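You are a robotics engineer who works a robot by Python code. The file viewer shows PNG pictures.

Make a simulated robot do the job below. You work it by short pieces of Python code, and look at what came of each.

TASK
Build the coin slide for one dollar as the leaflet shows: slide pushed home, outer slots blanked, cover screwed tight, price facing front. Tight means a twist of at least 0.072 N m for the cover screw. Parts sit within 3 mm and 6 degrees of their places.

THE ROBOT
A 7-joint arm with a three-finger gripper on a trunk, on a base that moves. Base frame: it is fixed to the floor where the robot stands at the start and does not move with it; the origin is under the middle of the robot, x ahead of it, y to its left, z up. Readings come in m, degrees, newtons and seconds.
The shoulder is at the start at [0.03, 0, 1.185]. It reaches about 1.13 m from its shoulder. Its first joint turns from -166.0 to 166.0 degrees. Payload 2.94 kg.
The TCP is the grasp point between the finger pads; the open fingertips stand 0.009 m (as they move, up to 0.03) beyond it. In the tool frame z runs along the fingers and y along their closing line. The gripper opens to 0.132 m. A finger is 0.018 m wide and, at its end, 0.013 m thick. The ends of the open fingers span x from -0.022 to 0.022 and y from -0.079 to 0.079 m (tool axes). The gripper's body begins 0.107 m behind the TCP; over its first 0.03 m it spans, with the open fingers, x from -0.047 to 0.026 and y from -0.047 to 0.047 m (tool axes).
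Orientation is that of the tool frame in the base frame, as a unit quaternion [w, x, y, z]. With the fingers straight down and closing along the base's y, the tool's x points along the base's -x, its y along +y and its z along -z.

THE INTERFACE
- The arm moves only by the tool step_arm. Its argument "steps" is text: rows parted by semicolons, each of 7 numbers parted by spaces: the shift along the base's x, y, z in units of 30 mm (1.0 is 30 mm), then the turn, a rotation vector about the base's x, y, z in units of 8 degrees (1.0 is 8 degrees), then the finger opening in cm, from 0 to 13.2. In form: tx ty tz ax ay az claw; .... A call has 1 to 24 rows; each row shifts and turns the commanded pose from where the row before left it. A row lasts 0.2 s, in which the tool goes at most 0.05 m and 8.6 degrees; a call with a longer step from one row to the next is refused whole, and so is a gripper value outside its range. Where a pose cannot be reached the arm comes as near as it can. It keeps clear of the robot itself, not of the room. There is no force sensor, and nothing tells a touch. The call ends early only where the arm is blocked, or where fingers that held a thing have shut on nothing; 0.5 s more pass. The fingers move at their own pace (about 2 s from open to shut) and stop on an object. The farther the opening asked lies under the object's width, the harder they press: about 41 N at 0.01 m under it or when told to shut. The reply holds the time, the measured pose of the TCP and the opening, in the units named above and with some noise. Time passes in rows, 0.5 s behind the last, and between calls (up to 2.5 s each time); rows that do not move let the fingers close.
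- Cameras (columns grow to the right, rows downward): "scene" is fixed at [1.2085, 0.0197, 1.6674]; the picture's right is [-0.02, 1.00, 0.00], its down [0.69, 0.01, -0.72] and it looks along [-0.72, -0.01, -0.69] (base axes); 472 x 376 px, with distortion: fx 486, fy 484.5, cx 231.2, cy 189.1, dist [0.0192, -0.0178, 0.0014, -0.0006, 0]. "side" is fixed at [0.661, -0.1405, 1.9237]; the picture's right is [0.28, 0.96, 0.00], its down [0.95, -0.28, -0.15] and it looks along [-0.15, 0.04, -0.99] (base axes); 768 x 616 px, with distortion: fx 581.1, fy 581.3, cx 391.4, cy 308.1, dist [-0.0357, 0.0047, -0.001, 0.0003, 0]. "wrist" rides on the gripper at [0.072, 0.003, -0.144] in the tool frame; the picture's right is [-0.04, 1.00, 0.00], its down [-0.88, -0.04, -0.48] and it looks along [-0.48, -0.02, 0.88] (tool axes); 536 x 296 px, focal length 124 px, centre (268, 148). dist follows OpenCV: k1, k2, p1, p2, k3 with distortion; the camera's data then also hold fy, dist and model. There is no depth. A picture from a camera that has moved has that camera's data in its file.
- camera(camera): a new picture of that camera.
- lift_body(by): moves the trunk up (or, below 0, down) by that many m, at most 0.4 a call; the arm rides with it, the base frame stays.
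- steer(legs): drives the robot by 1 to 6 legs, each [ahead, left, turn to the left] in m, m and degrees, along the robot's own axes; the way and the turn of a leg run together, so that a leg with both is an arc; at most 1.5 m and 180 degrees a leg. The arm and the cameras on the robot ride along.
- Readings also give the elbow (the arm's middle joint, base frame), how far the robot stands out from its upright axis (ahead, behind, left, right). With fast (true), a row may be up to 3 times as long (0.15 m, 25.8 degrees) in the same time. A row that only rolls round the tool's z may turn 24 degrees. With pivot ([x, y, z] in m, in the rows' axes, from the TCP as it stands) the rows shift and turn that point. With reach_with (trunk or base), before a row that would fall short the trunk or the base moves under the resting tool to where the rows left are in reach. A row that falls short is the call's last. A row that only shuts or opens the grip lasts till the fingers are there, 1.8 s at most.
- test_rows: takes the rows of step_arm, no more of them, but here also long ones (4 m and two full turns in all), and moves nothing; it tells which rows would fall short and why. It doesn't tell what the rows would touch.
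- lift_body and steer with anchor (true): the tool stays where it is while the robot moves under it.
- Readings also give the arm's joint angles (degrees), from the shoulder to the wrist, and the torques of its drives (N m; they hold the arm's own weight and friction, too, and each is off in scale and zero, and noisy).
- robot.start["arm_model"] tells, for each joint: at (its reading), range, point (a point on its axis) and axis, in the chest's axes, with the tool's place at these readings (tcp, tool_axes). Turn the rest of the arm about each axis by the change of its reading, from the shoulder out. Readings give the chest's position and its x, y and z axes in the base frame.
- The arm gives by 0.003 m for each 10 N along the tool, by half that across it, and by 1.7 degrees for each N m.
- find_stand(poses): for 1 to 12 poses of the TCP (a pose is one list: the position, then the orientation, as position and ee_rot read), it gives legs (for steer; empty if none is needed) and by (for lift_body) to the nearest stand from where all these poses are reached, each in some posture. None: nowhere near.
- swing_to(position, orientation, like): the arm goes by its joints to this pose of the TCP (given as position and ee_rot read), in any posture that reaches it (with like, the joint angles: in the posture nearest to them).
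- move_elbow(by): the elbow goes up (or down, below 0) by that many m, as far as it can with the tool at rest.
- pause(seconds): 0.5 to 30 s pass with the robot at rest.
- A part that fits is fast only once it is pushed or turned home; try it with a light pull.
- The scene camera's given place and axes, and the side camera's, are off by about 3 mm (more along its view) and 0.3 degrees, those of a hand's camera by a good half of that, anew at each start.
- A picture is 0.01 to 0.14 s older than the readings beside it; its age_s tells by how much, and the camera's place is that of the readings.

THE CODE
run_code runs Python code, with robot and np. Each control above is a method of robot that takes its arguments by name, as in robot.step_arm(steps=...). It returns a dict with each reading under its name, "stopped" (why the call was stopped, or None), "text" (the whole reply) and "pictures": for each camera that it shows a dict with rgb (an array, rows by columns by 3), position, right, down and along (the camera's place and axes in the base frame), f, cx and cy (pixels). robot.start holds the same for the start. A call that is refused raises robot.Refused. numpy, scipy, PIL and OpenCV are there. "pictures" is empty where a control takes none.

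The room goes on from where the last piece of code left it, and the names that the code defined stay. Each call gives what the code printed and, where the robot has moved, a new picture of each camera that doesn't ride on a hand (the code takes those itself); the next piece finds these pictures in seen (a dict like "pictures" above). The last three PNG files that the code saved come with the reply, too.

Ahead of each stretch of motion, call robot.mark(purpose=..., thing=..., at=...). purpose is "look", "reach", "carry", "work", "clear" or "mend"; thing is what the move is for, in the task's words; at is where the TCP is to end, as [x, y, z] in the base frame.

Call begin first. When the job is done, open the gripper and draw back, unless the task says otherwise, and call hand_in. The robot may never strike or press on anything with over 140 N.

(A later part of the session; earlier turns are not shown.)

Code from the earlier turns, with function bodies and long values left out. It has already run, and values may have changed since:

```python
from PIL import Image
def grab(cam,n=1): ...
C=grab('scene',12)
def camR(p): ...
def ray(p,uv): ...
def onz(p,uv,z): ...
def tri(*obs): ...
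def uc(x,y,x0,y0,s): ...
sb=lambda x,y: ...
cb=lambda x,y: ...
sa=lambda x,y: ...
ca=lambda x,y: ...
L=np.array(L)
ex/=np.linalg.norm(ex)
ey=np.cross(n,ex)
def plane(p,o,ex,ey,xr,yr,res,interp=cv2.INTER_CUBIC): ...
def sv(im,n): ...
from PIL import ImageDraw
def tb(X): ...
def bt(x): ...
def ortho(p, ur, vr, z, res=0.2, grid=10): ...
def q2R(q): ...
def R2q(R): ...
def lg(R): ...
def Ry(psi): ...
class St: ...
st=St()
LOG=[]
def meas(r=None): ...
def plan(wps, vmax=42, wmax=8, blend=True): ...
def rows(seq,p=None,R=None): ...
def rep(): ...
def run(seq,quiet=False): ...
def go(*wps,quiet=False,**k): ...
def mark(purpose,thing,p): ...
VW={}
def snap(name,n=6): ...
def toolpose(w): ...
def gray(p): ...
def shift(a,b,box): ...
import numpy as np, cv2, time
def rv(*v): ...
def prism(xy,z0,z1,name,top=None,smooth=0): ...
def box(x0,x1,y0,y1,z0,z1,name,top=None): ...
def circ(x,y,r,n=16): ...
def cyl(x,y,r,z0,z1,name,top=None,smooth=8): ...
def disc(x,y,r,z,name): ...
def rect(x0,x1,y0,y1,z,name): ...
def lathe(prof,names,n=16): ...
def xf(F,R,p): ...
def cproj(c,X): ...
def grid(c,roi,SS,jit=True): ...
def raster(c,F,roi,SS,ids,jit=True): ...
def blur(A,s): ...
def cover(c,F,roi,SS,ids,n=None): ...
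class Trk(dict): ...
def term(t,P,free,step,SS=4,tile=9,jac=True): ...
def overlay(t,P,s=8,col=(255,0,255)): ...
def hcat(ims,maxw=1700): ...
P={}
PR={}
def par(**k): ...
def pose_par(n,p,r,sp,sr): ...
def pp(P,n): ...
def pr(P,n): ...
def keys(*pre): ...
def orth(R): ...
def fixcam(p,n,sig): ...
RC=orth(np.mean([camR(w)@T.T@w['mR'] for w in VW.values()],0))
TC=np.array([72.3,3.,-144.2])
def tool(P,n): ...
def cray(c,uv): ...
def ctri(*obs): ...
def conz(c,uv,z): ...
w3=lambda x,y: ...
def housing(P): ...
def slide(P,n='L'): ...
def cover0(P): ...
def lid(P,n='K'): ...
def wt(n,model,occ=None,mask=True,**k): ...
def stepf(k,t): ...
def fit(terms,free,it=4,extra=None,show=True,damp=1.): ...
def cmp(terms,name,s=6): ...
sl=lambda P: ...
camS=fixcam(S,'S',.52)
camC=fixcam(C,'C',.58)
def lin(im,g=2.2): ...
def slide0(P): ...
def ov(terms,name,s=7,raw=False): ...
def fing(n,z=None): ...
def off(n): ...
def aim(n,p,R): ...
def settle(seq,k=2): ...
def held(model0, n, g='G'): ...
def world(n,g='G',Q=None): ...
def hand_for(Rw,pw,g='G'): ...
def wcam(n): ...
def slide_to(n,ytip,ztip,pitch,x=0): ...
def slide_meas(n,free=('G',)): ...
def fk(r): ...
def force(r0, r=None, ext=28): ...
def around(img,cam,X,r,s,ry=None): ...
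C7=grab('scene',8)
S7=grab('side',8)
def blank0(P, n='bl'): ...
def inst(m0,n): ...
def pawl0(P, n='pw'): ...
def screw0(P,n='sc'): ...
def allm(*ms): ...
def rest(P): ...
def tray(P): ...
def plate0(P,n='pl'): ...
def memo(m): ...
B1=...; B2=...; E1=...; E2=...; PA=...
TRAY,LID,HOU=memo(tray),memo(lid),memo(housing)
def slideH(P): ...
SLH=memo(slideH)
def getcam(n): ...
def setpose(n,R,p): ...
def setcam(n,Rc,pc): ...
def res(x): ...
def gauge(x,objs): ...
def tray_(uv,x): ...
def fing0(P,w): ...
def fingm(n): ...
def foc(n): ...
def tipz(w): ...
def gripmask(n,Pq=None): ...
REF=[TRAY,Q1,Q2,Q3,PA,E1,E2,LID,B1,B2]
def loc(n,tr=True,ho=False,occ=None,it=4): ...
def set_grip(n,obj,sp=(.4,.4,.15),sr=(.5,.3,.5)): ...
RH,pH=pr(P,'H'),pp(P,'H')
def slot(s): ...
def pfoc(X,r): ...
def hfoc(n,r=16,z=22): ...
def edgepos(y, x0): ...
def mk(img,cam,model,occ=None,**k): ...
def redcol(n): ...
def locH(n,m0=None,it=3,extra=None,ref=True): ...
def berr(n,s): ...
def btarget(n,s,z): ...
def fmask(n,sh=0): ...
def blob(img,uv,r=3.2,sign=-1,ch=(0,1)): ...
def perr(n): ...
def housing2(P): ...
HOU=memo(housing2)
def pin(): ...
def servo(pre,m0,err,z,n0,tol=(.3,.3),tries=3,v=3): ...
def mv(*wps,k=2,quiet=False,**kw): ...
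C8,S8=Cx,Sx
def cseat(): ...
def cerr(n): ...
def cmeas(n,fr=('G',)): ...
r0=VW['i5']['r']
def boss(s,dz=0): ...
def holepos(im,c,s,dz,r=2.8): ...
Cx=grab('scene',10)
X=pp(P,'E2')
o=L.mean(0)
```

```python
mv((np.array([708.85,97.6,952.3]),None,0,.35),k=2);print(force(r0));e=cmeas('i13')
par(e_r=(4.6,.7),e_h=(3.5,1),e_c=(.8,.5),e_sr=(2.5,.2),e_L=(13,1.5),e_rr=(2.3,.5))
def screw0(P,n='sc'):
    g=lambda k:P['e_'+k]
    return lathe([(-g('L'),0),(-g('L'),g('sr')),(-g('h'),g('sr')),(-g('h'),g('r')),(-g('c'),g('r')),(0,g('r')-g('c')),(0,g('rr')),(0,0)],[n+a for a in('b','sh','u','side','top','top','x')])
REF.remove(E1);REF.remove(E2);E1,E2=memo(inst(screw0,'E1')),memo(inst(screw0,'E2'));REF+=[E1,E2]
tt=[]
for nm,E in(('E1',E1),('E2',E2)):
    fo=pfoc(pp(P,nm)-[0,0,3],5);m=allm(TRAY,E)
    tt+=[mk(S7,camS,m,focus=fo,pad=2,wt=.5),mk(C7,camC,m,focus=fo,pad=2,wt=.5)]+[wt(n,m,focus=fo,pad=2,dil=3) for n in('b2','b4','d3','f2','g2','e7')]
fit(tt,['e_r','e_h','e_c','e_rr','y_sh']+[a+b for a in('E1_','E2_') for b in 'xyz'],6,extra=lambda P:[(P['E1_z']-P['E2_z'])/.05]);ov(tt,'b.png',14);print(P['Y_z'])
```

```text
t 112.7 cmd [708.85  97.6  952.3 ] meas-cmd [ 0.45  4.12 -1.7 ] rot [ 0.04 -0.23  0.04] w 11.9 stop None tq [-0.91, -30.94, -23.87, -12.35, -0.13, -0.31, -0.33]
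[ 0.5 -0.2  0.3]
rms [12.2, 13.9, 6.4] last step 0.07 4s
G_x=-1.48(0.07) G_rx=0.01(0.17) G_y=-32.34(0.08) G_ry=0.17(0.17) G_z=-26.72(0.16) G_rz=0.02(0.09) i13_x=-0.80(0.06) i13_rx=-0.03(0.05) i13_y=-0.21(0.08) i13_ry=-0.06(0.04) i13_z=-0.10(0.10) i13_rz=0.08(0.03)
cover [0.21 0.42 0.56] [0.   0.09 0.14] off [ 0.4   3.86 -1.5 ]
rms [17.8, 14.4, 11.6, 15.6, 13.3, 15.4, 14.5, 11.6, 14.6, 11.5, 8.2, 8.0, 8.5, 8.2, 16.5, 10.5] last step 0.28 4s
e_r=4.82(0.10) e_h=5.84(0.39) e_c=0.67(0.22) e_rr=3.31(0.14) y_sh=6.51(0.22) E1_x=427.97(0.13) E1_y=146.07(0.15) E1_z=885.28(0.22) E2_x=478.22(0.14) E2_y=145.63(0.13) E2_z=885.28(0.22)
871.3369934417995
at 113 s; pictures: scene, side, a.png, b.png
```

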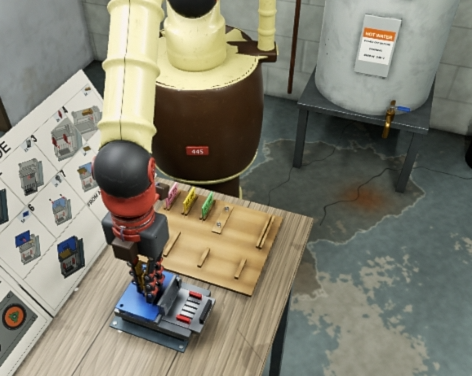

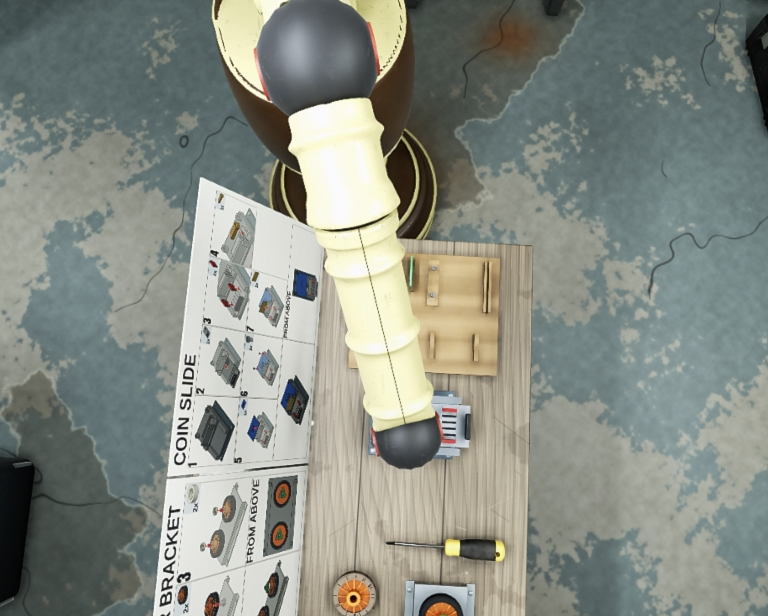

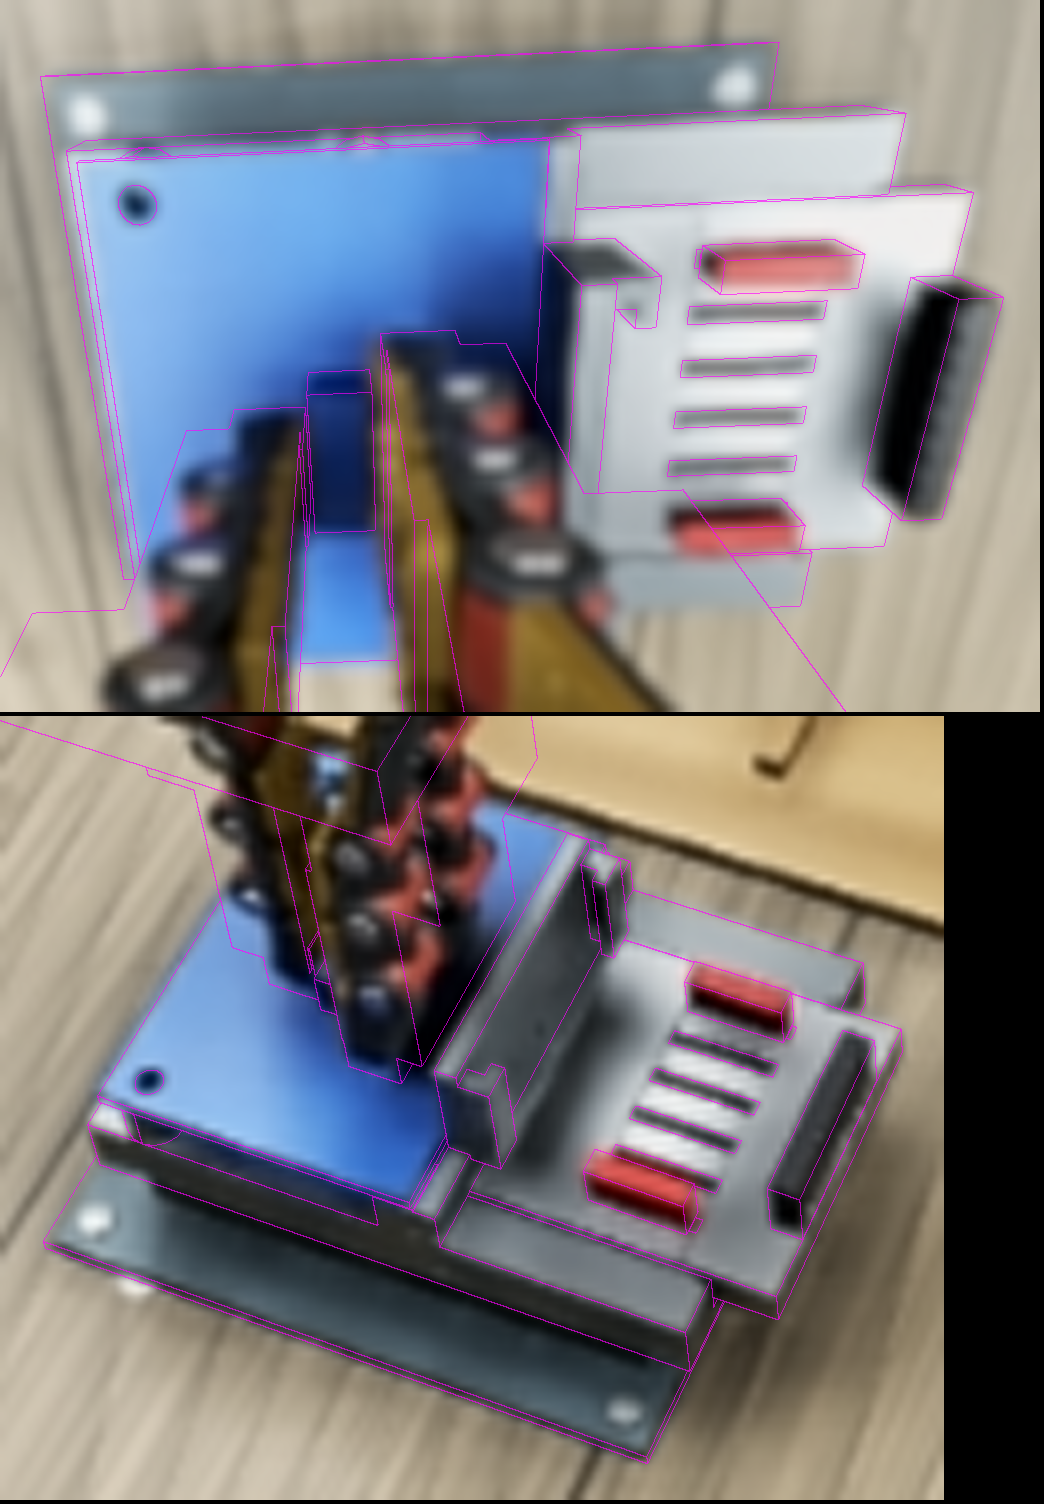

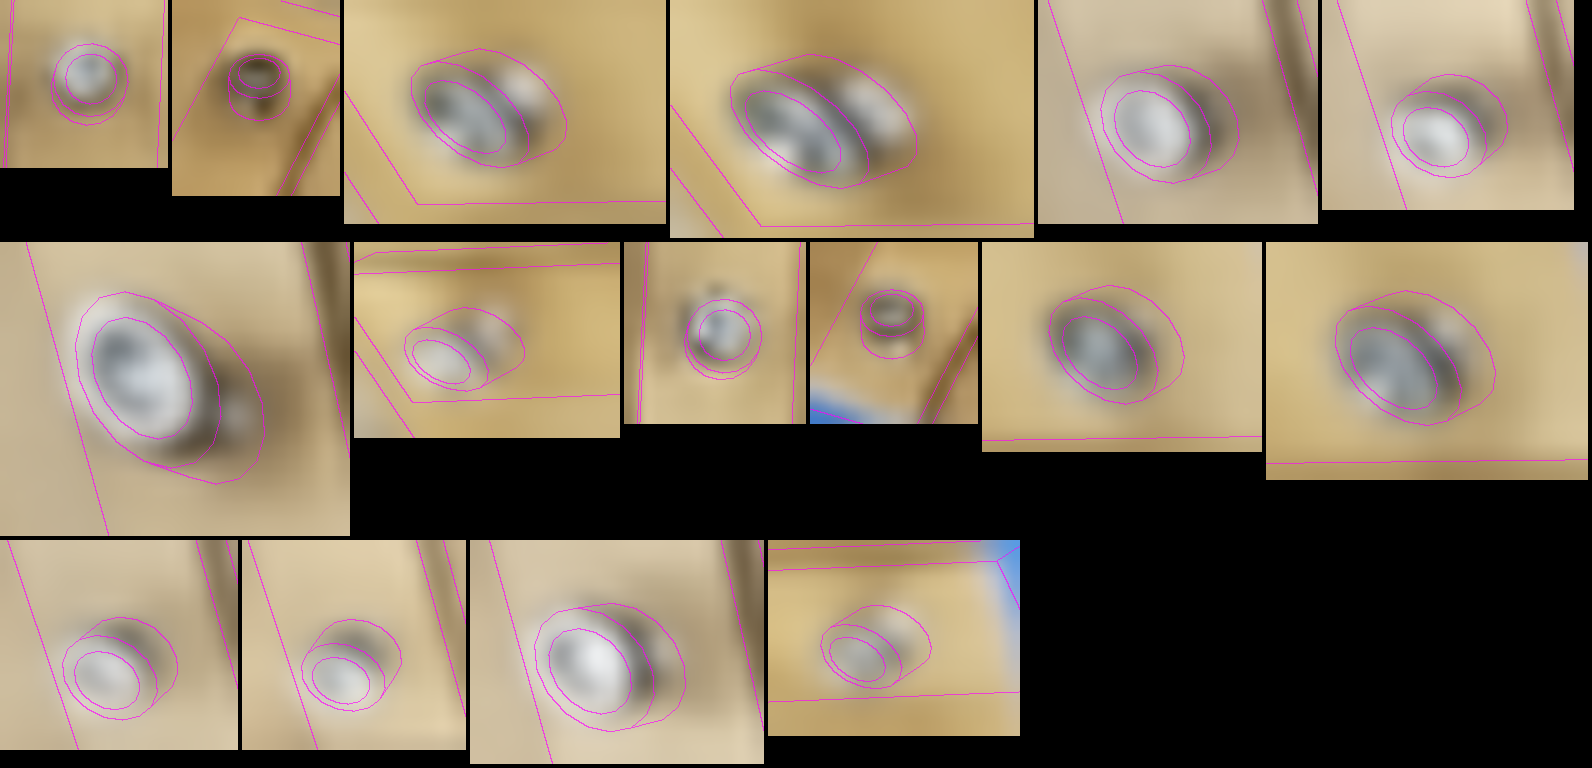

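```python
ns=['start','a1','g1','b1','d2','d3','i13','h1','c2','e1']
ims=[];gu={'start':(391,160),'a1':(330.5,147.5),'g1':(307.5,147.5),'b1':(304,148),'d2':(300.5,148),'d3':(297,148.5),'i13':(293.5,149),'h1':(292.5,149.5),'c2':(291,150),'e1':(290,150)}
for n in ns:
    x,y=np.round(gu[n]).astype(int);im=lin(VW[n]['rgb'][y-36:y+12,x-22:x+18],.6);I=Image.fromarray(np.clip(cv2.resize(im,None,fx=8,fy=8,interpolation=cv2.INTER_CUBIC),0,255).astype(np.uint8));ImageDraw.Draw(I).text((2,2),'%s w=%.1f x0=%d y0=%d'%(n,VW[n]['w'],x-22,y-36),fill=(255,0,0));ims.append(np.array(I))
sv(hcat(ims),'a.png')
par(f_x=(-.5,.01),f_y=(0,.01),f_t=(12.5,.01),f_p=(4.5,.01))
for n in ns[1:]:
    par(f_z=(25,5),f_g=(1,1),f_toe=(1,1));print(n,VW[n]['w'],end=' ')
    R,p=tool(P,n) if n+'_x' in P else (wcam(n) and tool(P,n));h=VW[n]['w']/2+14
    fit([wt(n,fingm(n),mask=False,focus=[p+R@[x,y,26] for x in(6,25) for y in(-h,h)],dil=1,tile=6)],['f_z','f_g'],6)
```

```text
a1 70.0 rms [10.7] last step 0.02 0s
f_z=25.50(0.35) f_g=1.06(0.18)
g1 36.0 rms [7.8] last step 0.12 0s
f_z=22.47(0.50) f_g=-0.17(0.20)
b1 29.9 rms [14.9] last step 0.07 0s
f_z=24.22(0.55) f_g=0.87(0.15)
d2 23.8 rms [9.6] last step 0.24 0s
f_z=22.29(0.48) f_g=1.26(0.15)
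d3 17.6 rms [6.1] last step 0.52 0s
f_z=25.99(0.97) f_g=0.68(0.32)
i13 11.9 rms [8.4] last step 0.32 0s
f_z=25.25(0.75) f_g=1.08(0.18)
h1 10.8 rms [13.2] last step 0.14 0s
f_z=24.66(0.72) f_g=1.70(0.26)
c2 7.8 rms [12.8] last step 0.57 0s
f_z=24.25(1.13) f_g=0.87(0.33)
e1 6.0 rms [26.6] last step 0.73 0s
f_z=20.56(0.72) f_g=0.53(0.29)
at 113 s; pictures: a.png
```

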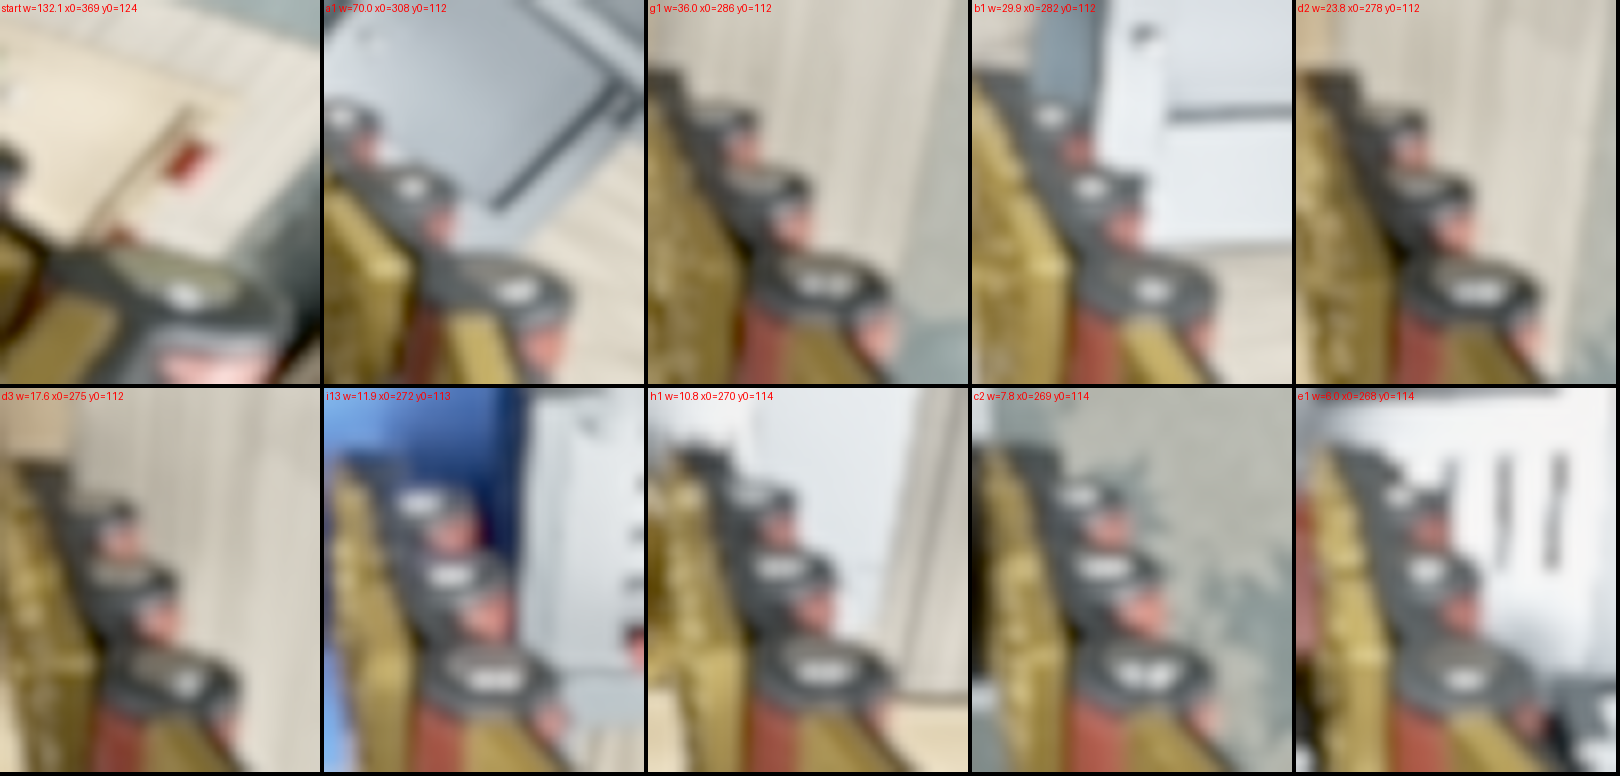

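```python
ct=dict(R=RC@pr(P,'M').T,p=TC+pp(P,'M'),f=124.4+P['I_f'],fy=124.4+P['I_f'],cx=267.5+P['I_cx'],cy=147.5+P['I_cy'],dist=None)
def side_img(n,x=21.,res=.25):
    h=VW[n]['w']/2;Y,Zz=np.meshgrid(np.arange(h-4,h+26,res)[:120],np.arange(-75,35,res))
    uv=cproj(ct,np.stack([np.full_like(Y,x),Y,Zz],-1))[0].astype(np.float32);return cv2.remap(lin(VW[n]['rgb'],.6),uv[...,0],uv[...,1],cv2.INTER_CUBIC)
ims=[side_img(n) for n in ns];ref=side_img('d2')
def chroma(a): return np.dstack([a[...,0]-a[...,1],a[...,1]-a[...,2]]).astype(np.float32)
for n,im in zip(ns,ims):
    out=[]
    for z0,z1 in((-56,-36),(-40,-5)):
        a,b=int((z0+75)*4),int((z1+75)*4);m=cv2.matchTemplate(chroma(im),chroma(ref)[a:b,16:(56 if z0<-50 else 84)],cv2.TM_CCOEFF_NORMED);y,x=np.unravel_index(m.argmax(),m.shape);out+=[(y-a)/4,(x-16)/4,round(float(m.max()),2)]
    print(n,VW[n]['w'],out)
A=np.clip(np.hstack(ims),0,255).astype(np.uint8);A[::40,::3]=(255,0,0);sv(cv2.resize(A,None,fx=1.4,fy=1.4),'a.png')
```

```text
start 132.1 [np.float64(6.75), np.float64(-1.5), 0.96, np.float64(4.0), np.float64(-1.75), 0.87]
a1 70.0 [np.float64(0.25), np.float64(0.75), 0.98, np.float64(1.0), np.float64(0.75), 0.93]
g1 36.0 [np.float64(1.0), np.float64(0.5), 0.99, np.float64(0.5), np.float64(0.25), 0.99]
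b1 29.9 [np.float64(1.5), np.float64(0.25), 0.99, np.float64(1.5), np.float64(0.5), 0.98]
d2 23.8 [np.float64(0.0), np.float64(0.0), 1.0, np.float64(0.0), np.float64(0.0), 1.0]
d3 17.6 [np.float64(-0.75), np.float64(0.25), 0.99, np.float64(-0.5), np.float64(0.5), 0.98]
i13 11.9 [np.float64(-1.0), np.float64(0.0), 0.98, np.float64(-0.75), np.float64(0.25), 0.95]
h1 10.8 [np.float64(-3.75), np.float64(-0.75), 0.99, np.float64(-1.0), np.float64(-0.25), 0.99]
c2 7.8 [np.float64(-1.75), np.float64(0.0), 0.99, np.float64(-1.0), np.float64(0.5), 0.98]
e1 6.0 [np.float64(-2.0), np.float64(-0.25), 0.98, np.float64(-1.0), np.float64(0.25), 0.98]
at 113 s; pictures: a.png
```

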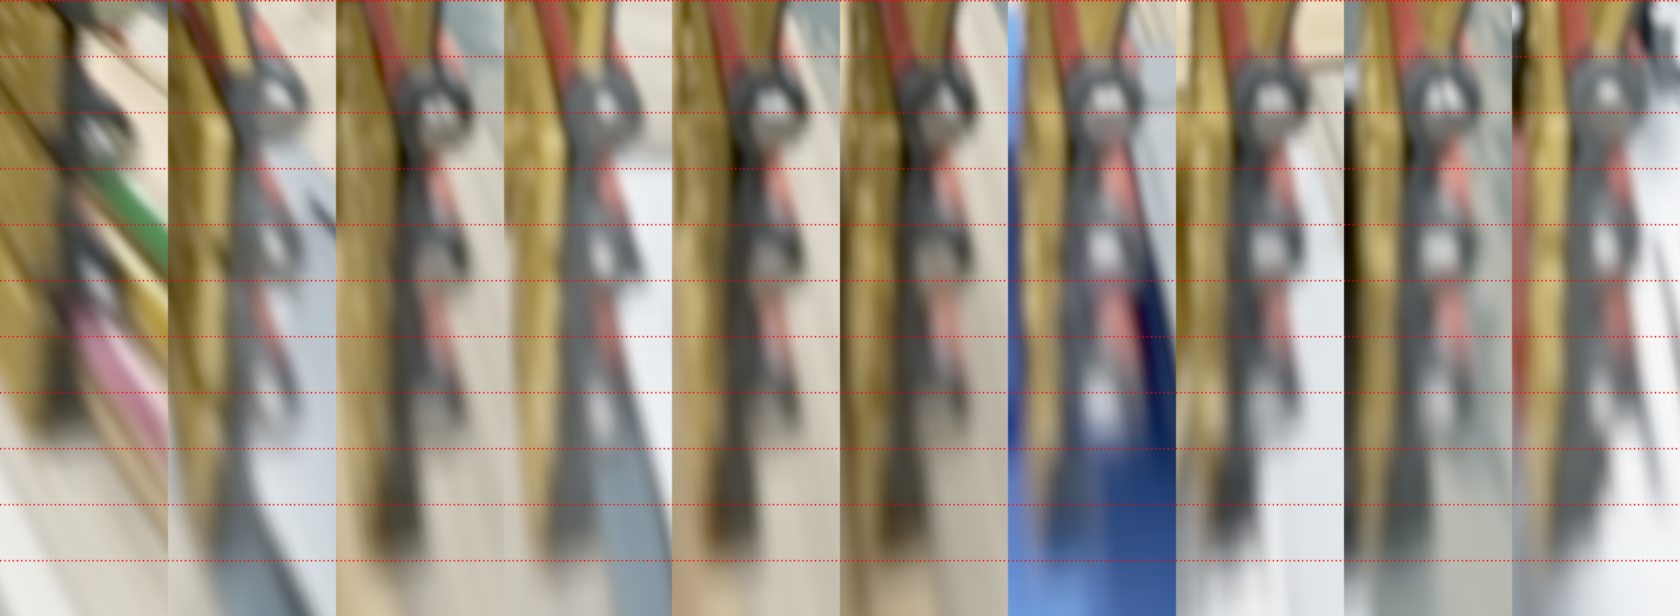

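```python
p0=st.p.copy()
mark('clear','cover',p0+[0,0,45])
run([(p0,st.R,17)],quiet=True)
go((p0+[0,-.3,14],None,17,7),(p0+[-8,-3,42],Ry(3),17,18),quiet=True,blend=False)
par(e_r=(4.75,.1),e_h=(3.7,.1),e_c=(1,.1),e_L=(13.7,.3),e_rr=(2.8,.3));P['E1_z']=P['E2_z']=885.0
gE=pp(P,'E2')+rv(0,0,90)@[0,-1.0,19.8]
mark('reach','cover screw',gE)
p,R=aim('i2',gE,Ry(90));R=Ry(90)
mv((p+[22,-5,62],Ry(84),17),(p+[0,0,13],R,17,20),k=3);loc('j1')
C9=Cx=grab('scene',8);S9=Sx=grab('side',8)
par(k_t=(3,.1));setpose('K',RH,cseat())
for a in('x','y','z','rz'):PR['K_'+a]=(P['K_'+a],1)
PR['K_rx']=PR['K_ry']=(0,.05);HS=allm(HOU,SLH,B1,B2,PA,LID)
tt=[mk(Sx,camS,HS,wt=.5),mk(Cx,camC,HS)];fit(tt,keys('K'),4);ov(tt,'a.png',7);print(RH.T@(pp(P,'K')-cseat()),P['K_rz']-P['H_rz'],holepos(Sx,camS(P),-1,3),holepos(Sx,camS(P),1,3))
ov([wt('j1',allm(TRAY,E1,E2),mask=False,focus=pfoc(pp(P,'E2'),22)+pfoc(pp(P,'E1'),10))],'b.png',14,raw=True)
```

```text
t 118.3 cmd [479.36 143.52 919.02] meas-cmd [ 1.88  3.73 -2.92] rot [ 0.09 -0.07 -0.02] w 17.6 stop None tq [-0.82, -21.55, -20.18, -8.98, -0.23, -0.41, -0.33]
rms [7.8] last step 0.23 1s
j1 tcp [480.65 146.21 916.15] off [ 1.29  2.69 -2.86] [ 0.09 -0.11 -0.09] vs reading [-0.86 -1.12 -0.46]
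rms [15.8, 14.1] last step 0.07 1s
K_x=707.17(0.06) K_rx=0.04(0.05) K_y=68.94(0.06) K_ry=0.02(0.05) K_z=923.71(0.12) K_rz=-0.28(0.07)
[-0.3785  0.2411 -0.3228] -0.03562092534457434 [-0.24  0.22] [-0.11  0.11]
at 118 s; pictures: scene, side, a.png, b.png
```

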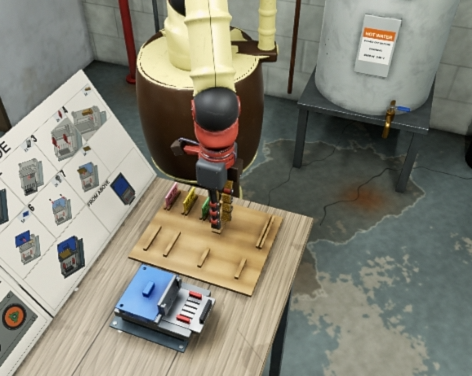

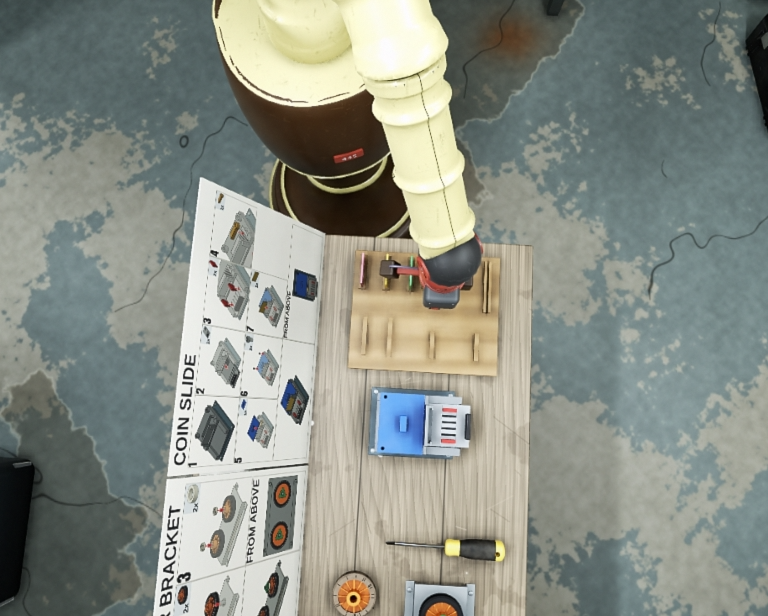

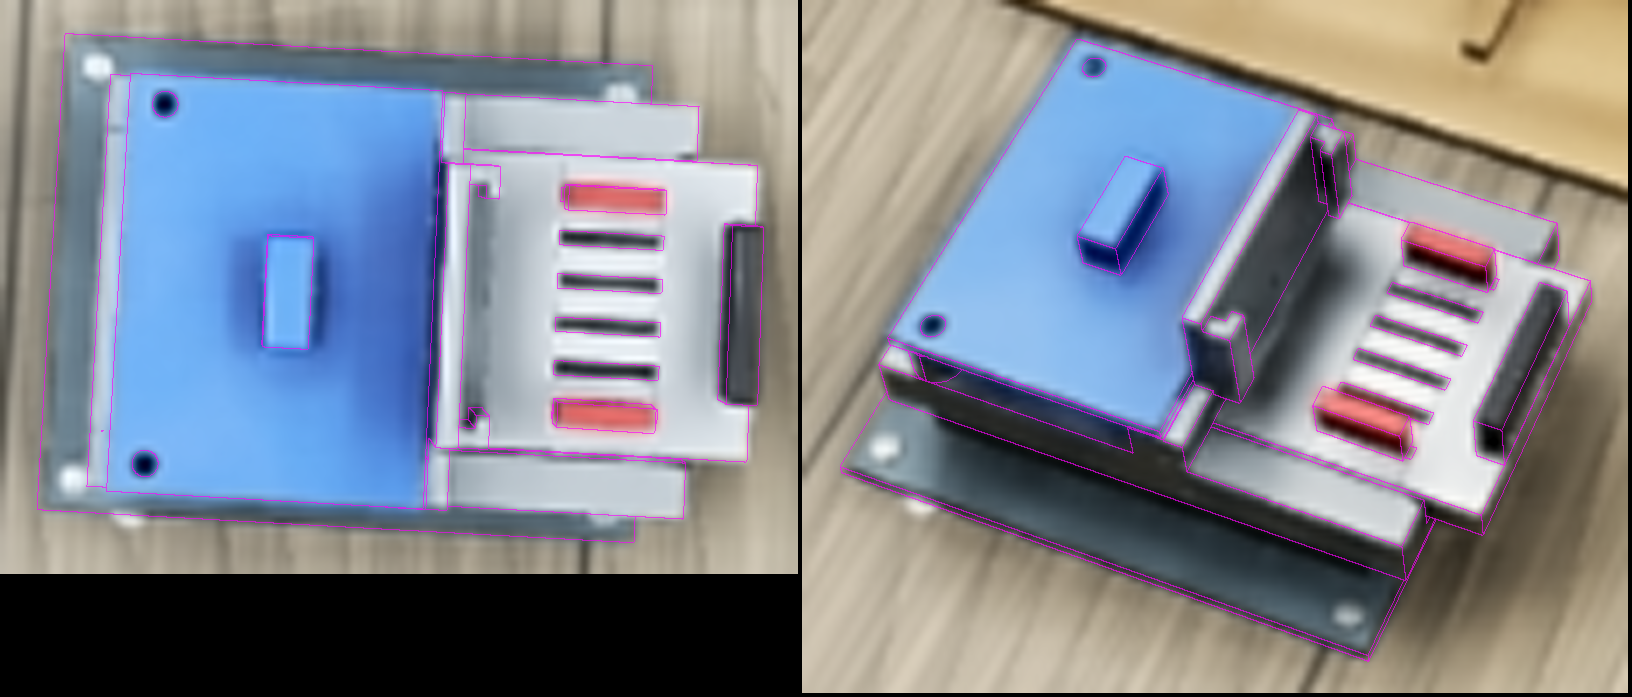

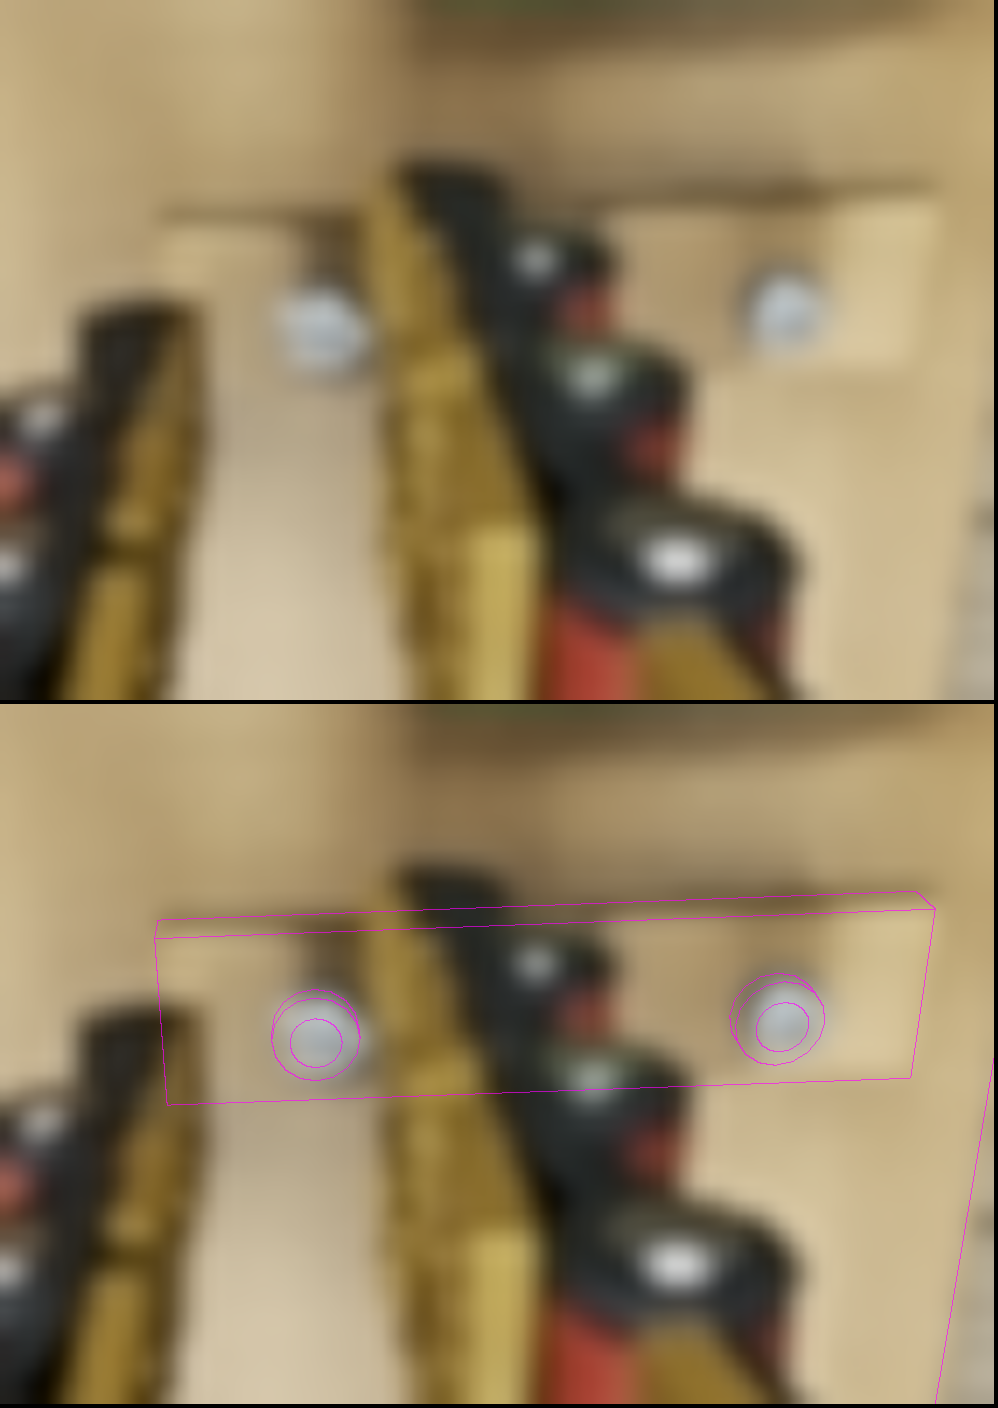

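```python
tt=[]
for nm,E in(('E1',E1),('E2',E2)):
    fo=pfoc(pp(P,nm)-[0,0,3],5);m=allm(TRAY,E)
    tt+=[mk(S7,camS,m,focus=fo,pad=2,wt=.5),mk(C7,camC,m,focus=fo,pad=2,wt=.5)]+[wt(n,m,focus=fo,pad=2,dil=1) for n in('j1','b2','b4','d3','f2','g2','e7')]
fit(tt,[a+b for a in('E1_','E2_') for b in 'xyz'],5,extra=lambda P:[(P['E1_z']-P['E2_z'])/.05])
gE=pp(P,'E2')+rv(0,0,90)@[0,-1.0,0];gE[2]=904.8;print(gE)
p,R=aim('j1',gE,Ry(90))
mv((p,st.R,14,4),k=3);loc('j2');print(force(VW['j1']['r']))
ov([wt('j2',allm(TRAY,E1,E2),mask=False,focus=pfoc(pp(P,'E2'),18))],'b.png',16,raw=True)
```

```text
rms [17.2, 15.0, 11.8, 11.0, 13.1, 11.8, 13.2, 16.0, 8.9, 16.7, 11.4, 16.6, 7.4, 7.5, 6.5, 7.4, 13.7, 10.3] last step 0.08 2s
E1_x=428.08(0.10) E1_y=145.90(0.09) E1_z=886.48(0.12) E2_x=477.86(0.11) E2_y=145.56(0.10) E2_z=886.49(0.12)
[478.8617 145.565  904.8   ]
t 119.6 cmd [477.57 142.88 907.66] meas-cmd [ 2.05  2.65 -3.36] rot [ 0.12 -0.23 -0.02] w 14.3 stop None tq [-1.02, -21.73, -21.01, -8.72, -0.35, -0.45, -0.38]
rms [7.1] last step 0.07 1s
j2 tcp [478.93 145.67 905.14] off [ 1.35  2.79 -2.53] [ 0.1  -0.08  0.01] vs reading [-0.45 -0.33  0.96]
[-0.3  0.4 -0.6]
at 120 s; pictures: scene, side, b.png
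```

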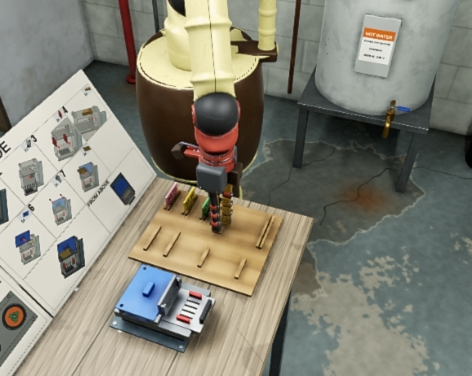

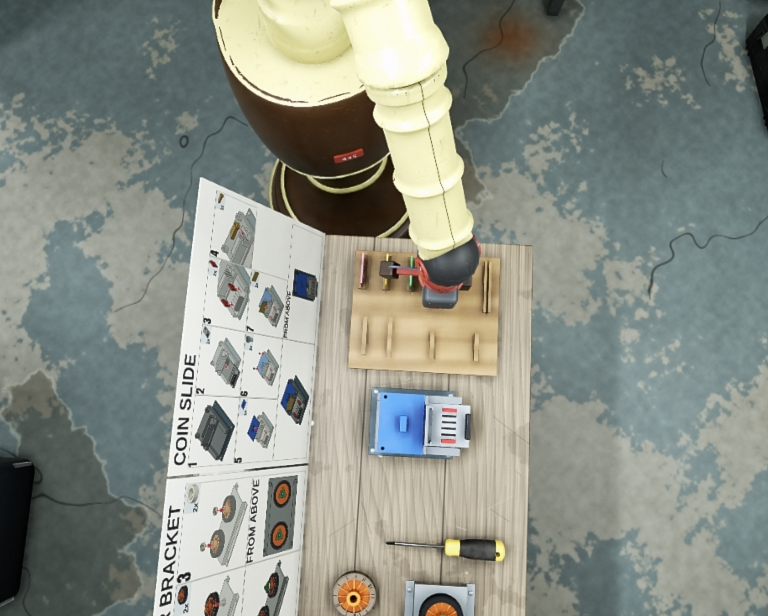

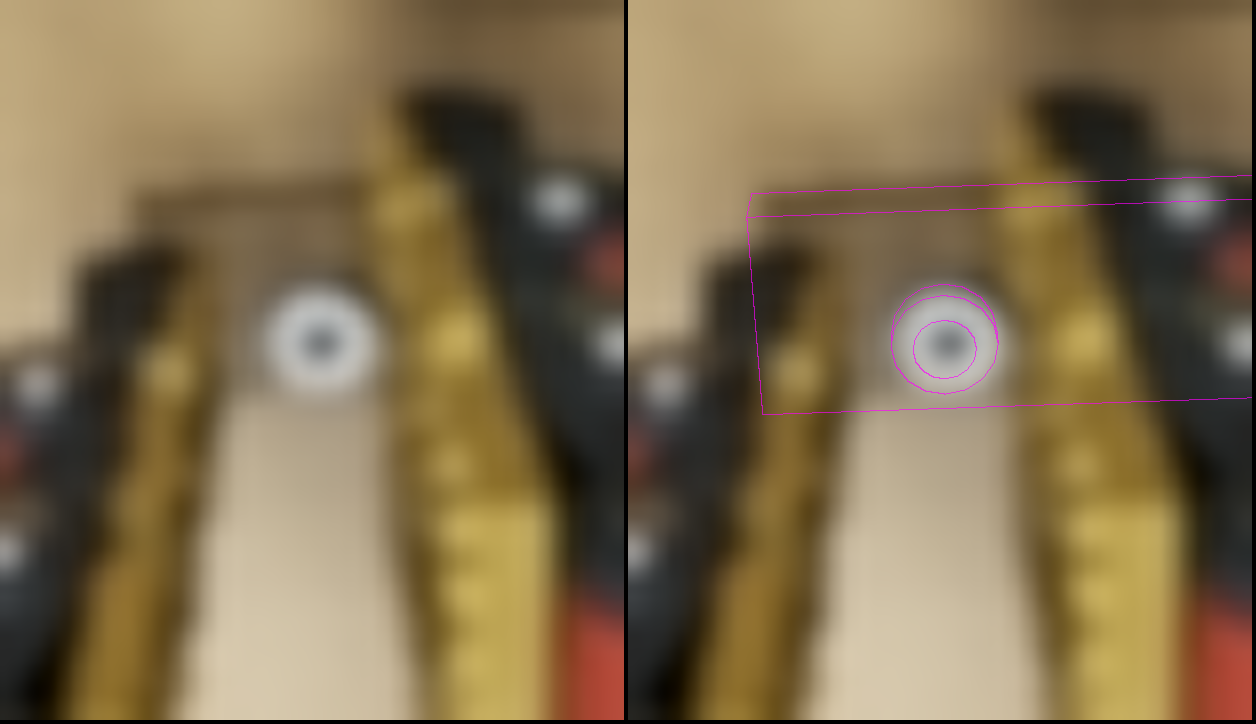

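```python
mv((None,None,4),k=1);loc('j3');print(force(VW['j2']['r']))
def scen(n): return blob(VW[n],cproj(ct,np.array([0,1,19.]))[0],2.4,ch=(1,2))
print(scen('j2'),scen('j3'))
ov([wt('j3',allm(TRAY,E1,E2),mask=False,focus=pfoc(pp(P,'E2'),18))],'b.png',16,raw=True)
```

```text
t 120.6 cmd [477.57 142.88 907.66] meas-cmd [ 0.52  3.39 -1.96] rot [ 0.19 -0.13 -0.02] w 6.2 stop None tq [-1.44, -21.98, -20.65, -8.81, -0.29, -0.51, -0.24]
rms [7.1] last step 0.07 1s
j3 tcp [478.15 145.47 904.8 ] off [ 0.58  2.59 -2.86] [ 0.12  0.05 -0.03] vs reading [-0.15 -0.82  0.06]
[ 0.1 -0.5  0.3]
[269.5502 136.001 ] [270.5754 135.4989]
at 121 s; pictures: scene, side, b.png
```

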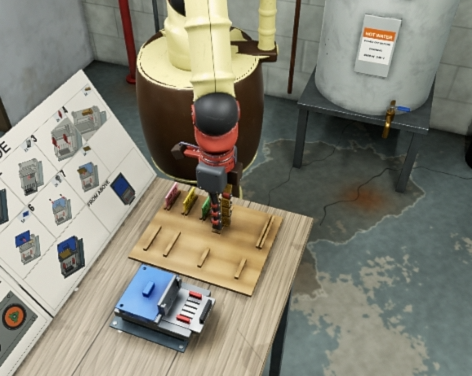

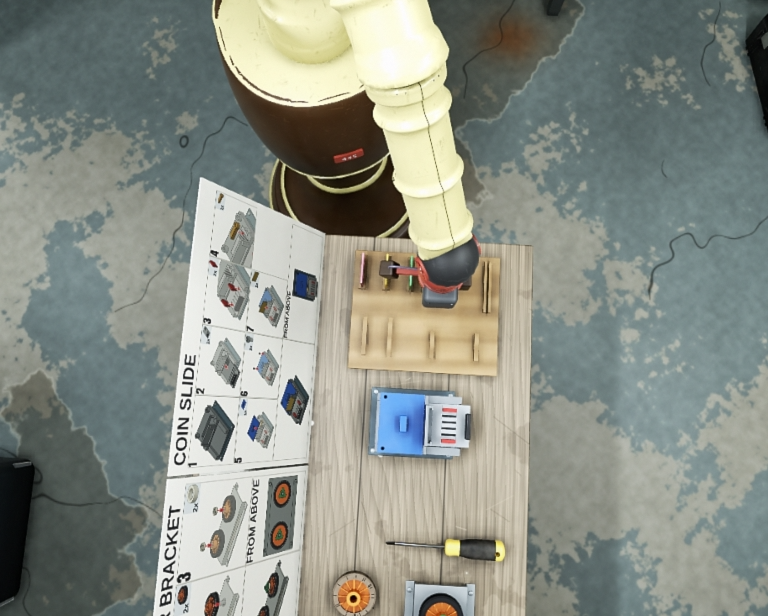

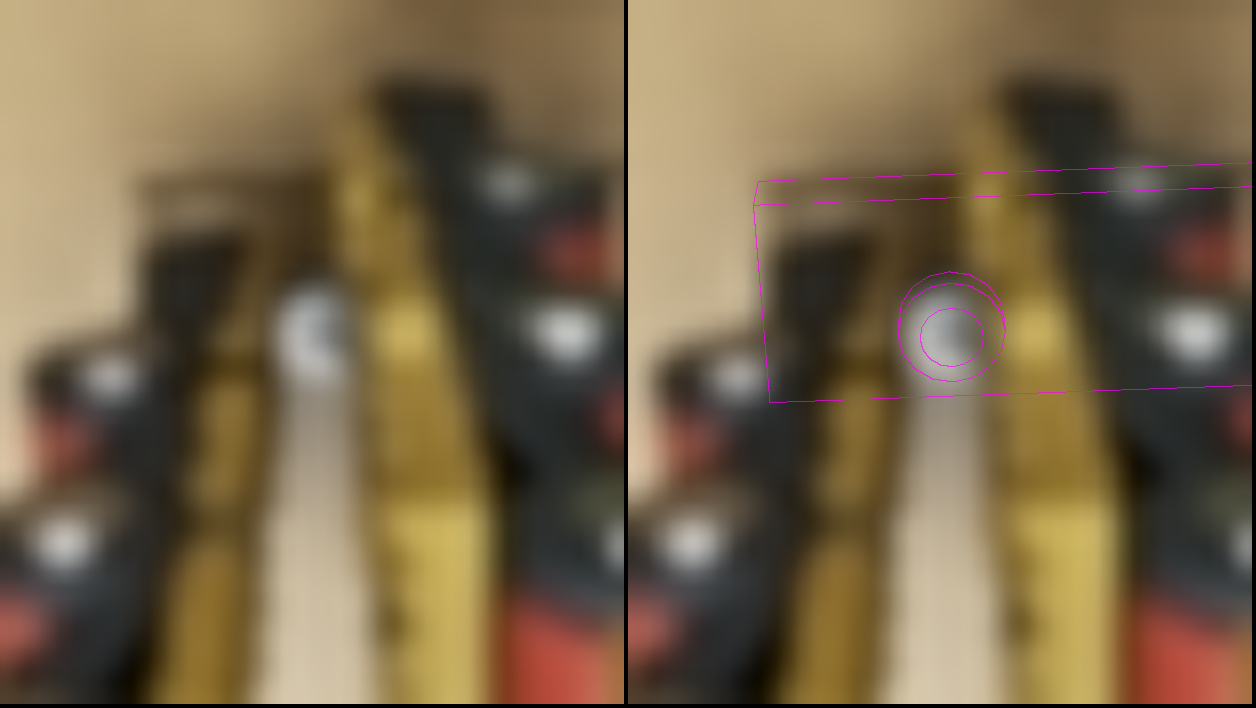

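```python
pose_par('G',(0,1.0,-19.0),(0,0,0),(.5,.5,.05),.01);par(e_L=(14.4,.3))
REF.remove(E2)
def hole(s): return boss(s,3)
YW=180
p,R=aim('hA1',*hand_for(RH@rv(0,0,YW),hole(-1)+[0,0,P['e_L']+6]));print(p)
mark('carry','cover screw',p-[0,0,12])
mv((st.p+[0,0,11],None,4,3.5),k=0,quiet=True)
mv((st.p+[15,-4,50],Ry(100),4),(p+[-25,8,32],Ry(172),4),(p+[0,0,10],R,4,16),(p,R,4,6),k=3)
locH('j4',screw0)
def serr(n,s=-1):
    Rw,pw=world(n);e=RH.T@(pw+Rw@[0,0,-P['e_L']]-hole(s));print('screw tip',e.round(2),'tilt',np.degrees(Rw[:2,2]).round(2),'off',off(n)[0].round(2),'tcp over cover %.2f'%(tool(P,n)[1][2]-hole(s)[2]),'w',VW[n]['w']);return e
serr('j4');Cx=grab('scene',8)
ov([wt(n,held(screw0,n),mask=False,focus=hfoc(n,12)) for n in('j3','j4')]+[mk(Cx,camC,allm(LID,held(screw0,'j4')),focus=hfoc('j4',18))],'b.png',14,raw=True)
```

```text
[663.1847  67.6303 965.4835]
t 125.4 cmd [663.18  67.63 965.48] meas-cmd [ 2.45  2.9  -2.18] rot [ 0.14 -0.12 -0.19] w 5.7 stop None tq [-1.21, -29.31, -23.05, -11.56, -0.37, -0.57, -0.26]
rms [11.2, 9.3] last step 0.13 1s
screw tip [0.12 0.45 5.9 ] tilt [-0.09  0.  ] off [ 1.38  2.71 -2.19] tcp over cover 39.30 w 5.7
at 125 s; pictures: scene, side, b.png
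```

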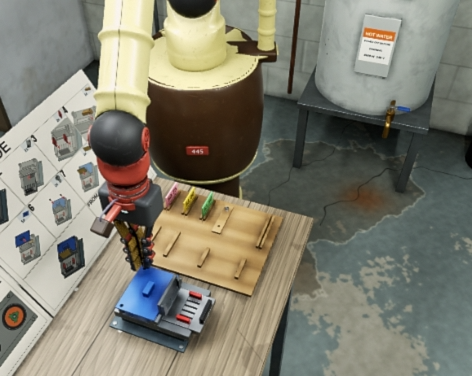

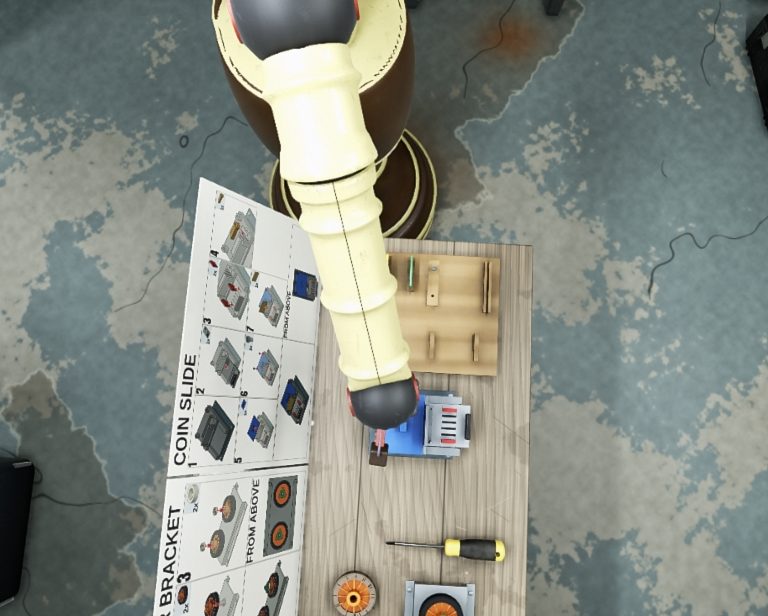

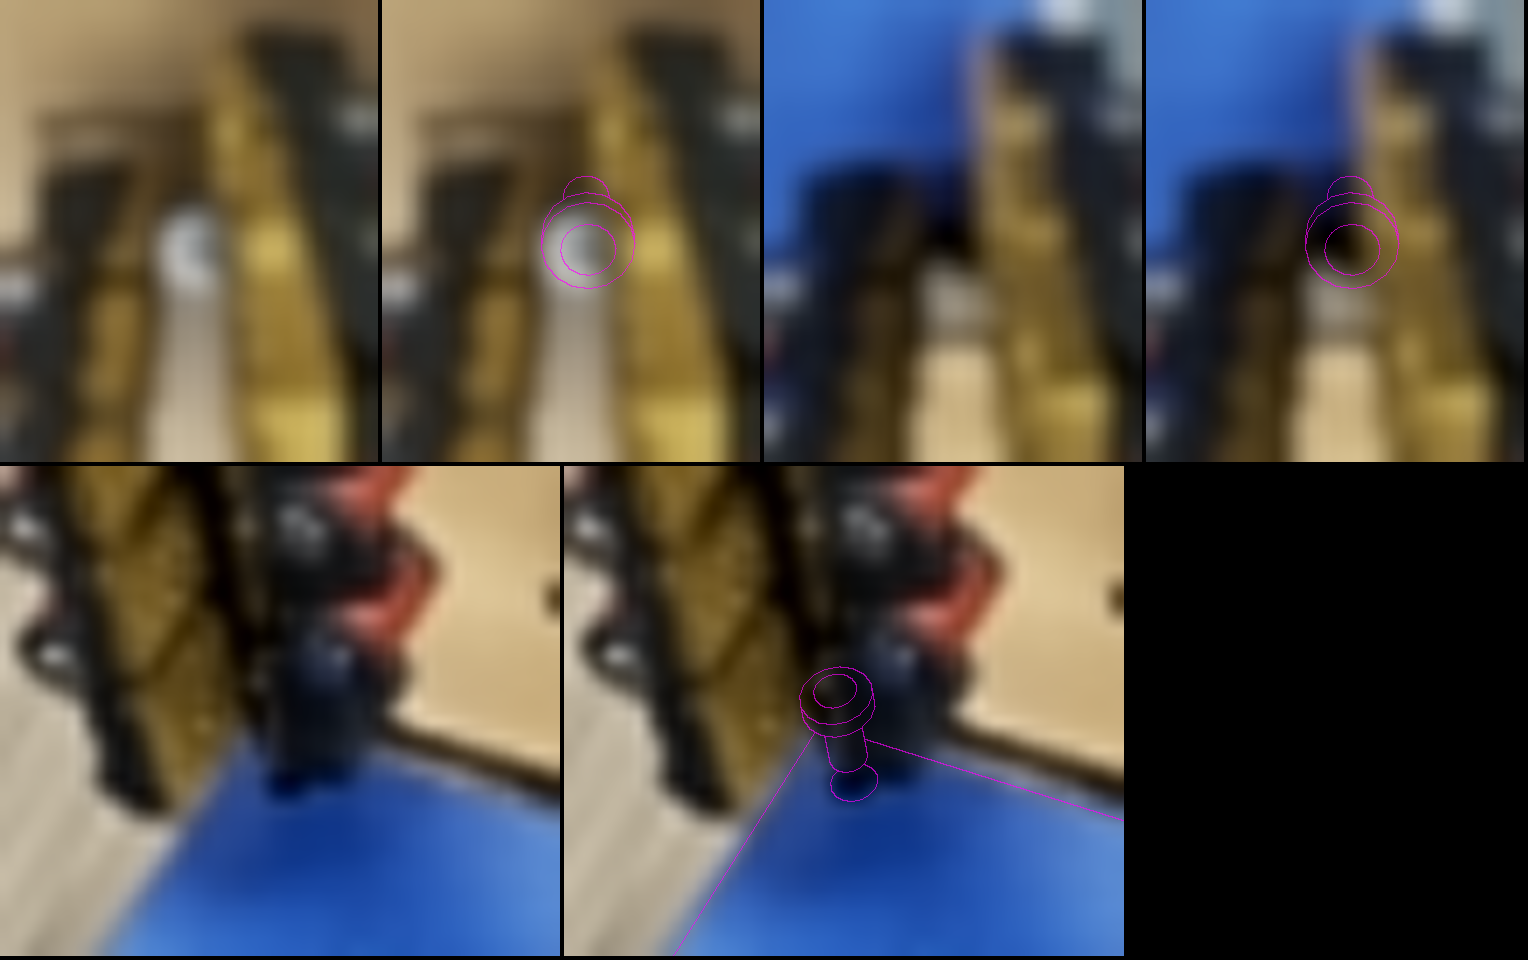

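```python
w=grab('wrist',30);Cx=grab('scene',30)
def br(im,g=.45): return lin(im,g)
t1=wt('j4',allm(HS,held(screw0,'j4')),mask=False,focus=hfoc('j4',10));t1['raw']=br(w['rgb'])
t2=mk(Cx,camC,allm(LID,held(screw0,'j4')),focus=hfoc('j4',14));t2['raw']=br(Cx['rgb'])
ov([t1,t2],'a.png',24,raw=True);print(t1['roi'])
print(w['rgb'][127:143,264:273].mean(2).round())
```

```text
(256, 120, 281, 151)
[[ 97.  92.  88.  85.  85.  99. 118. 126. 125.]
 [ 97.  92.  88.  86.  85.  94. 112. 124. 127.]
 [ 90.  87.  84.  80.  78.  86. 102. 111. 108.]
 [ 67.  70.  69.  64.  60.  70.  94. 106.  97.]
 [ 40.  48.  49.  46.  41.  55.  88. 108.  99.]
 [ 28.  36.  37.  35.  31.  46.  80. 104. 101.]
 [ 29.  34.  32.  29.  27.  40.  74. 102. 105.]
 [ 33.  34.  26.  19.  17.  33.  71. 104. 111.]
 [ 36.  32.  19.   7.   4.  24.  63.  95. 106.]
 [ 37.  28.  16.  12.   6.  16.  51.  80.  92.]
 [ 32.  25.  33.  45.  36.  28.  52.  78.  87.]
 [ 21.  28.  61.  87.  81.  67.  70.  80.  87.]
 [ 24.  36.  81. 118. 122. 109.  98.  85.  80.]
 [ 36.  38.  83. 127. 141. 131. 116.  95.  83.]
 [ 39.  37.  77. 121. 138. 130. 117. 100.  88.]
 [ 36.  35.  69. 105. 117. 111. 102.  88.  85.]]
at 125 s; pictures: a.png
```

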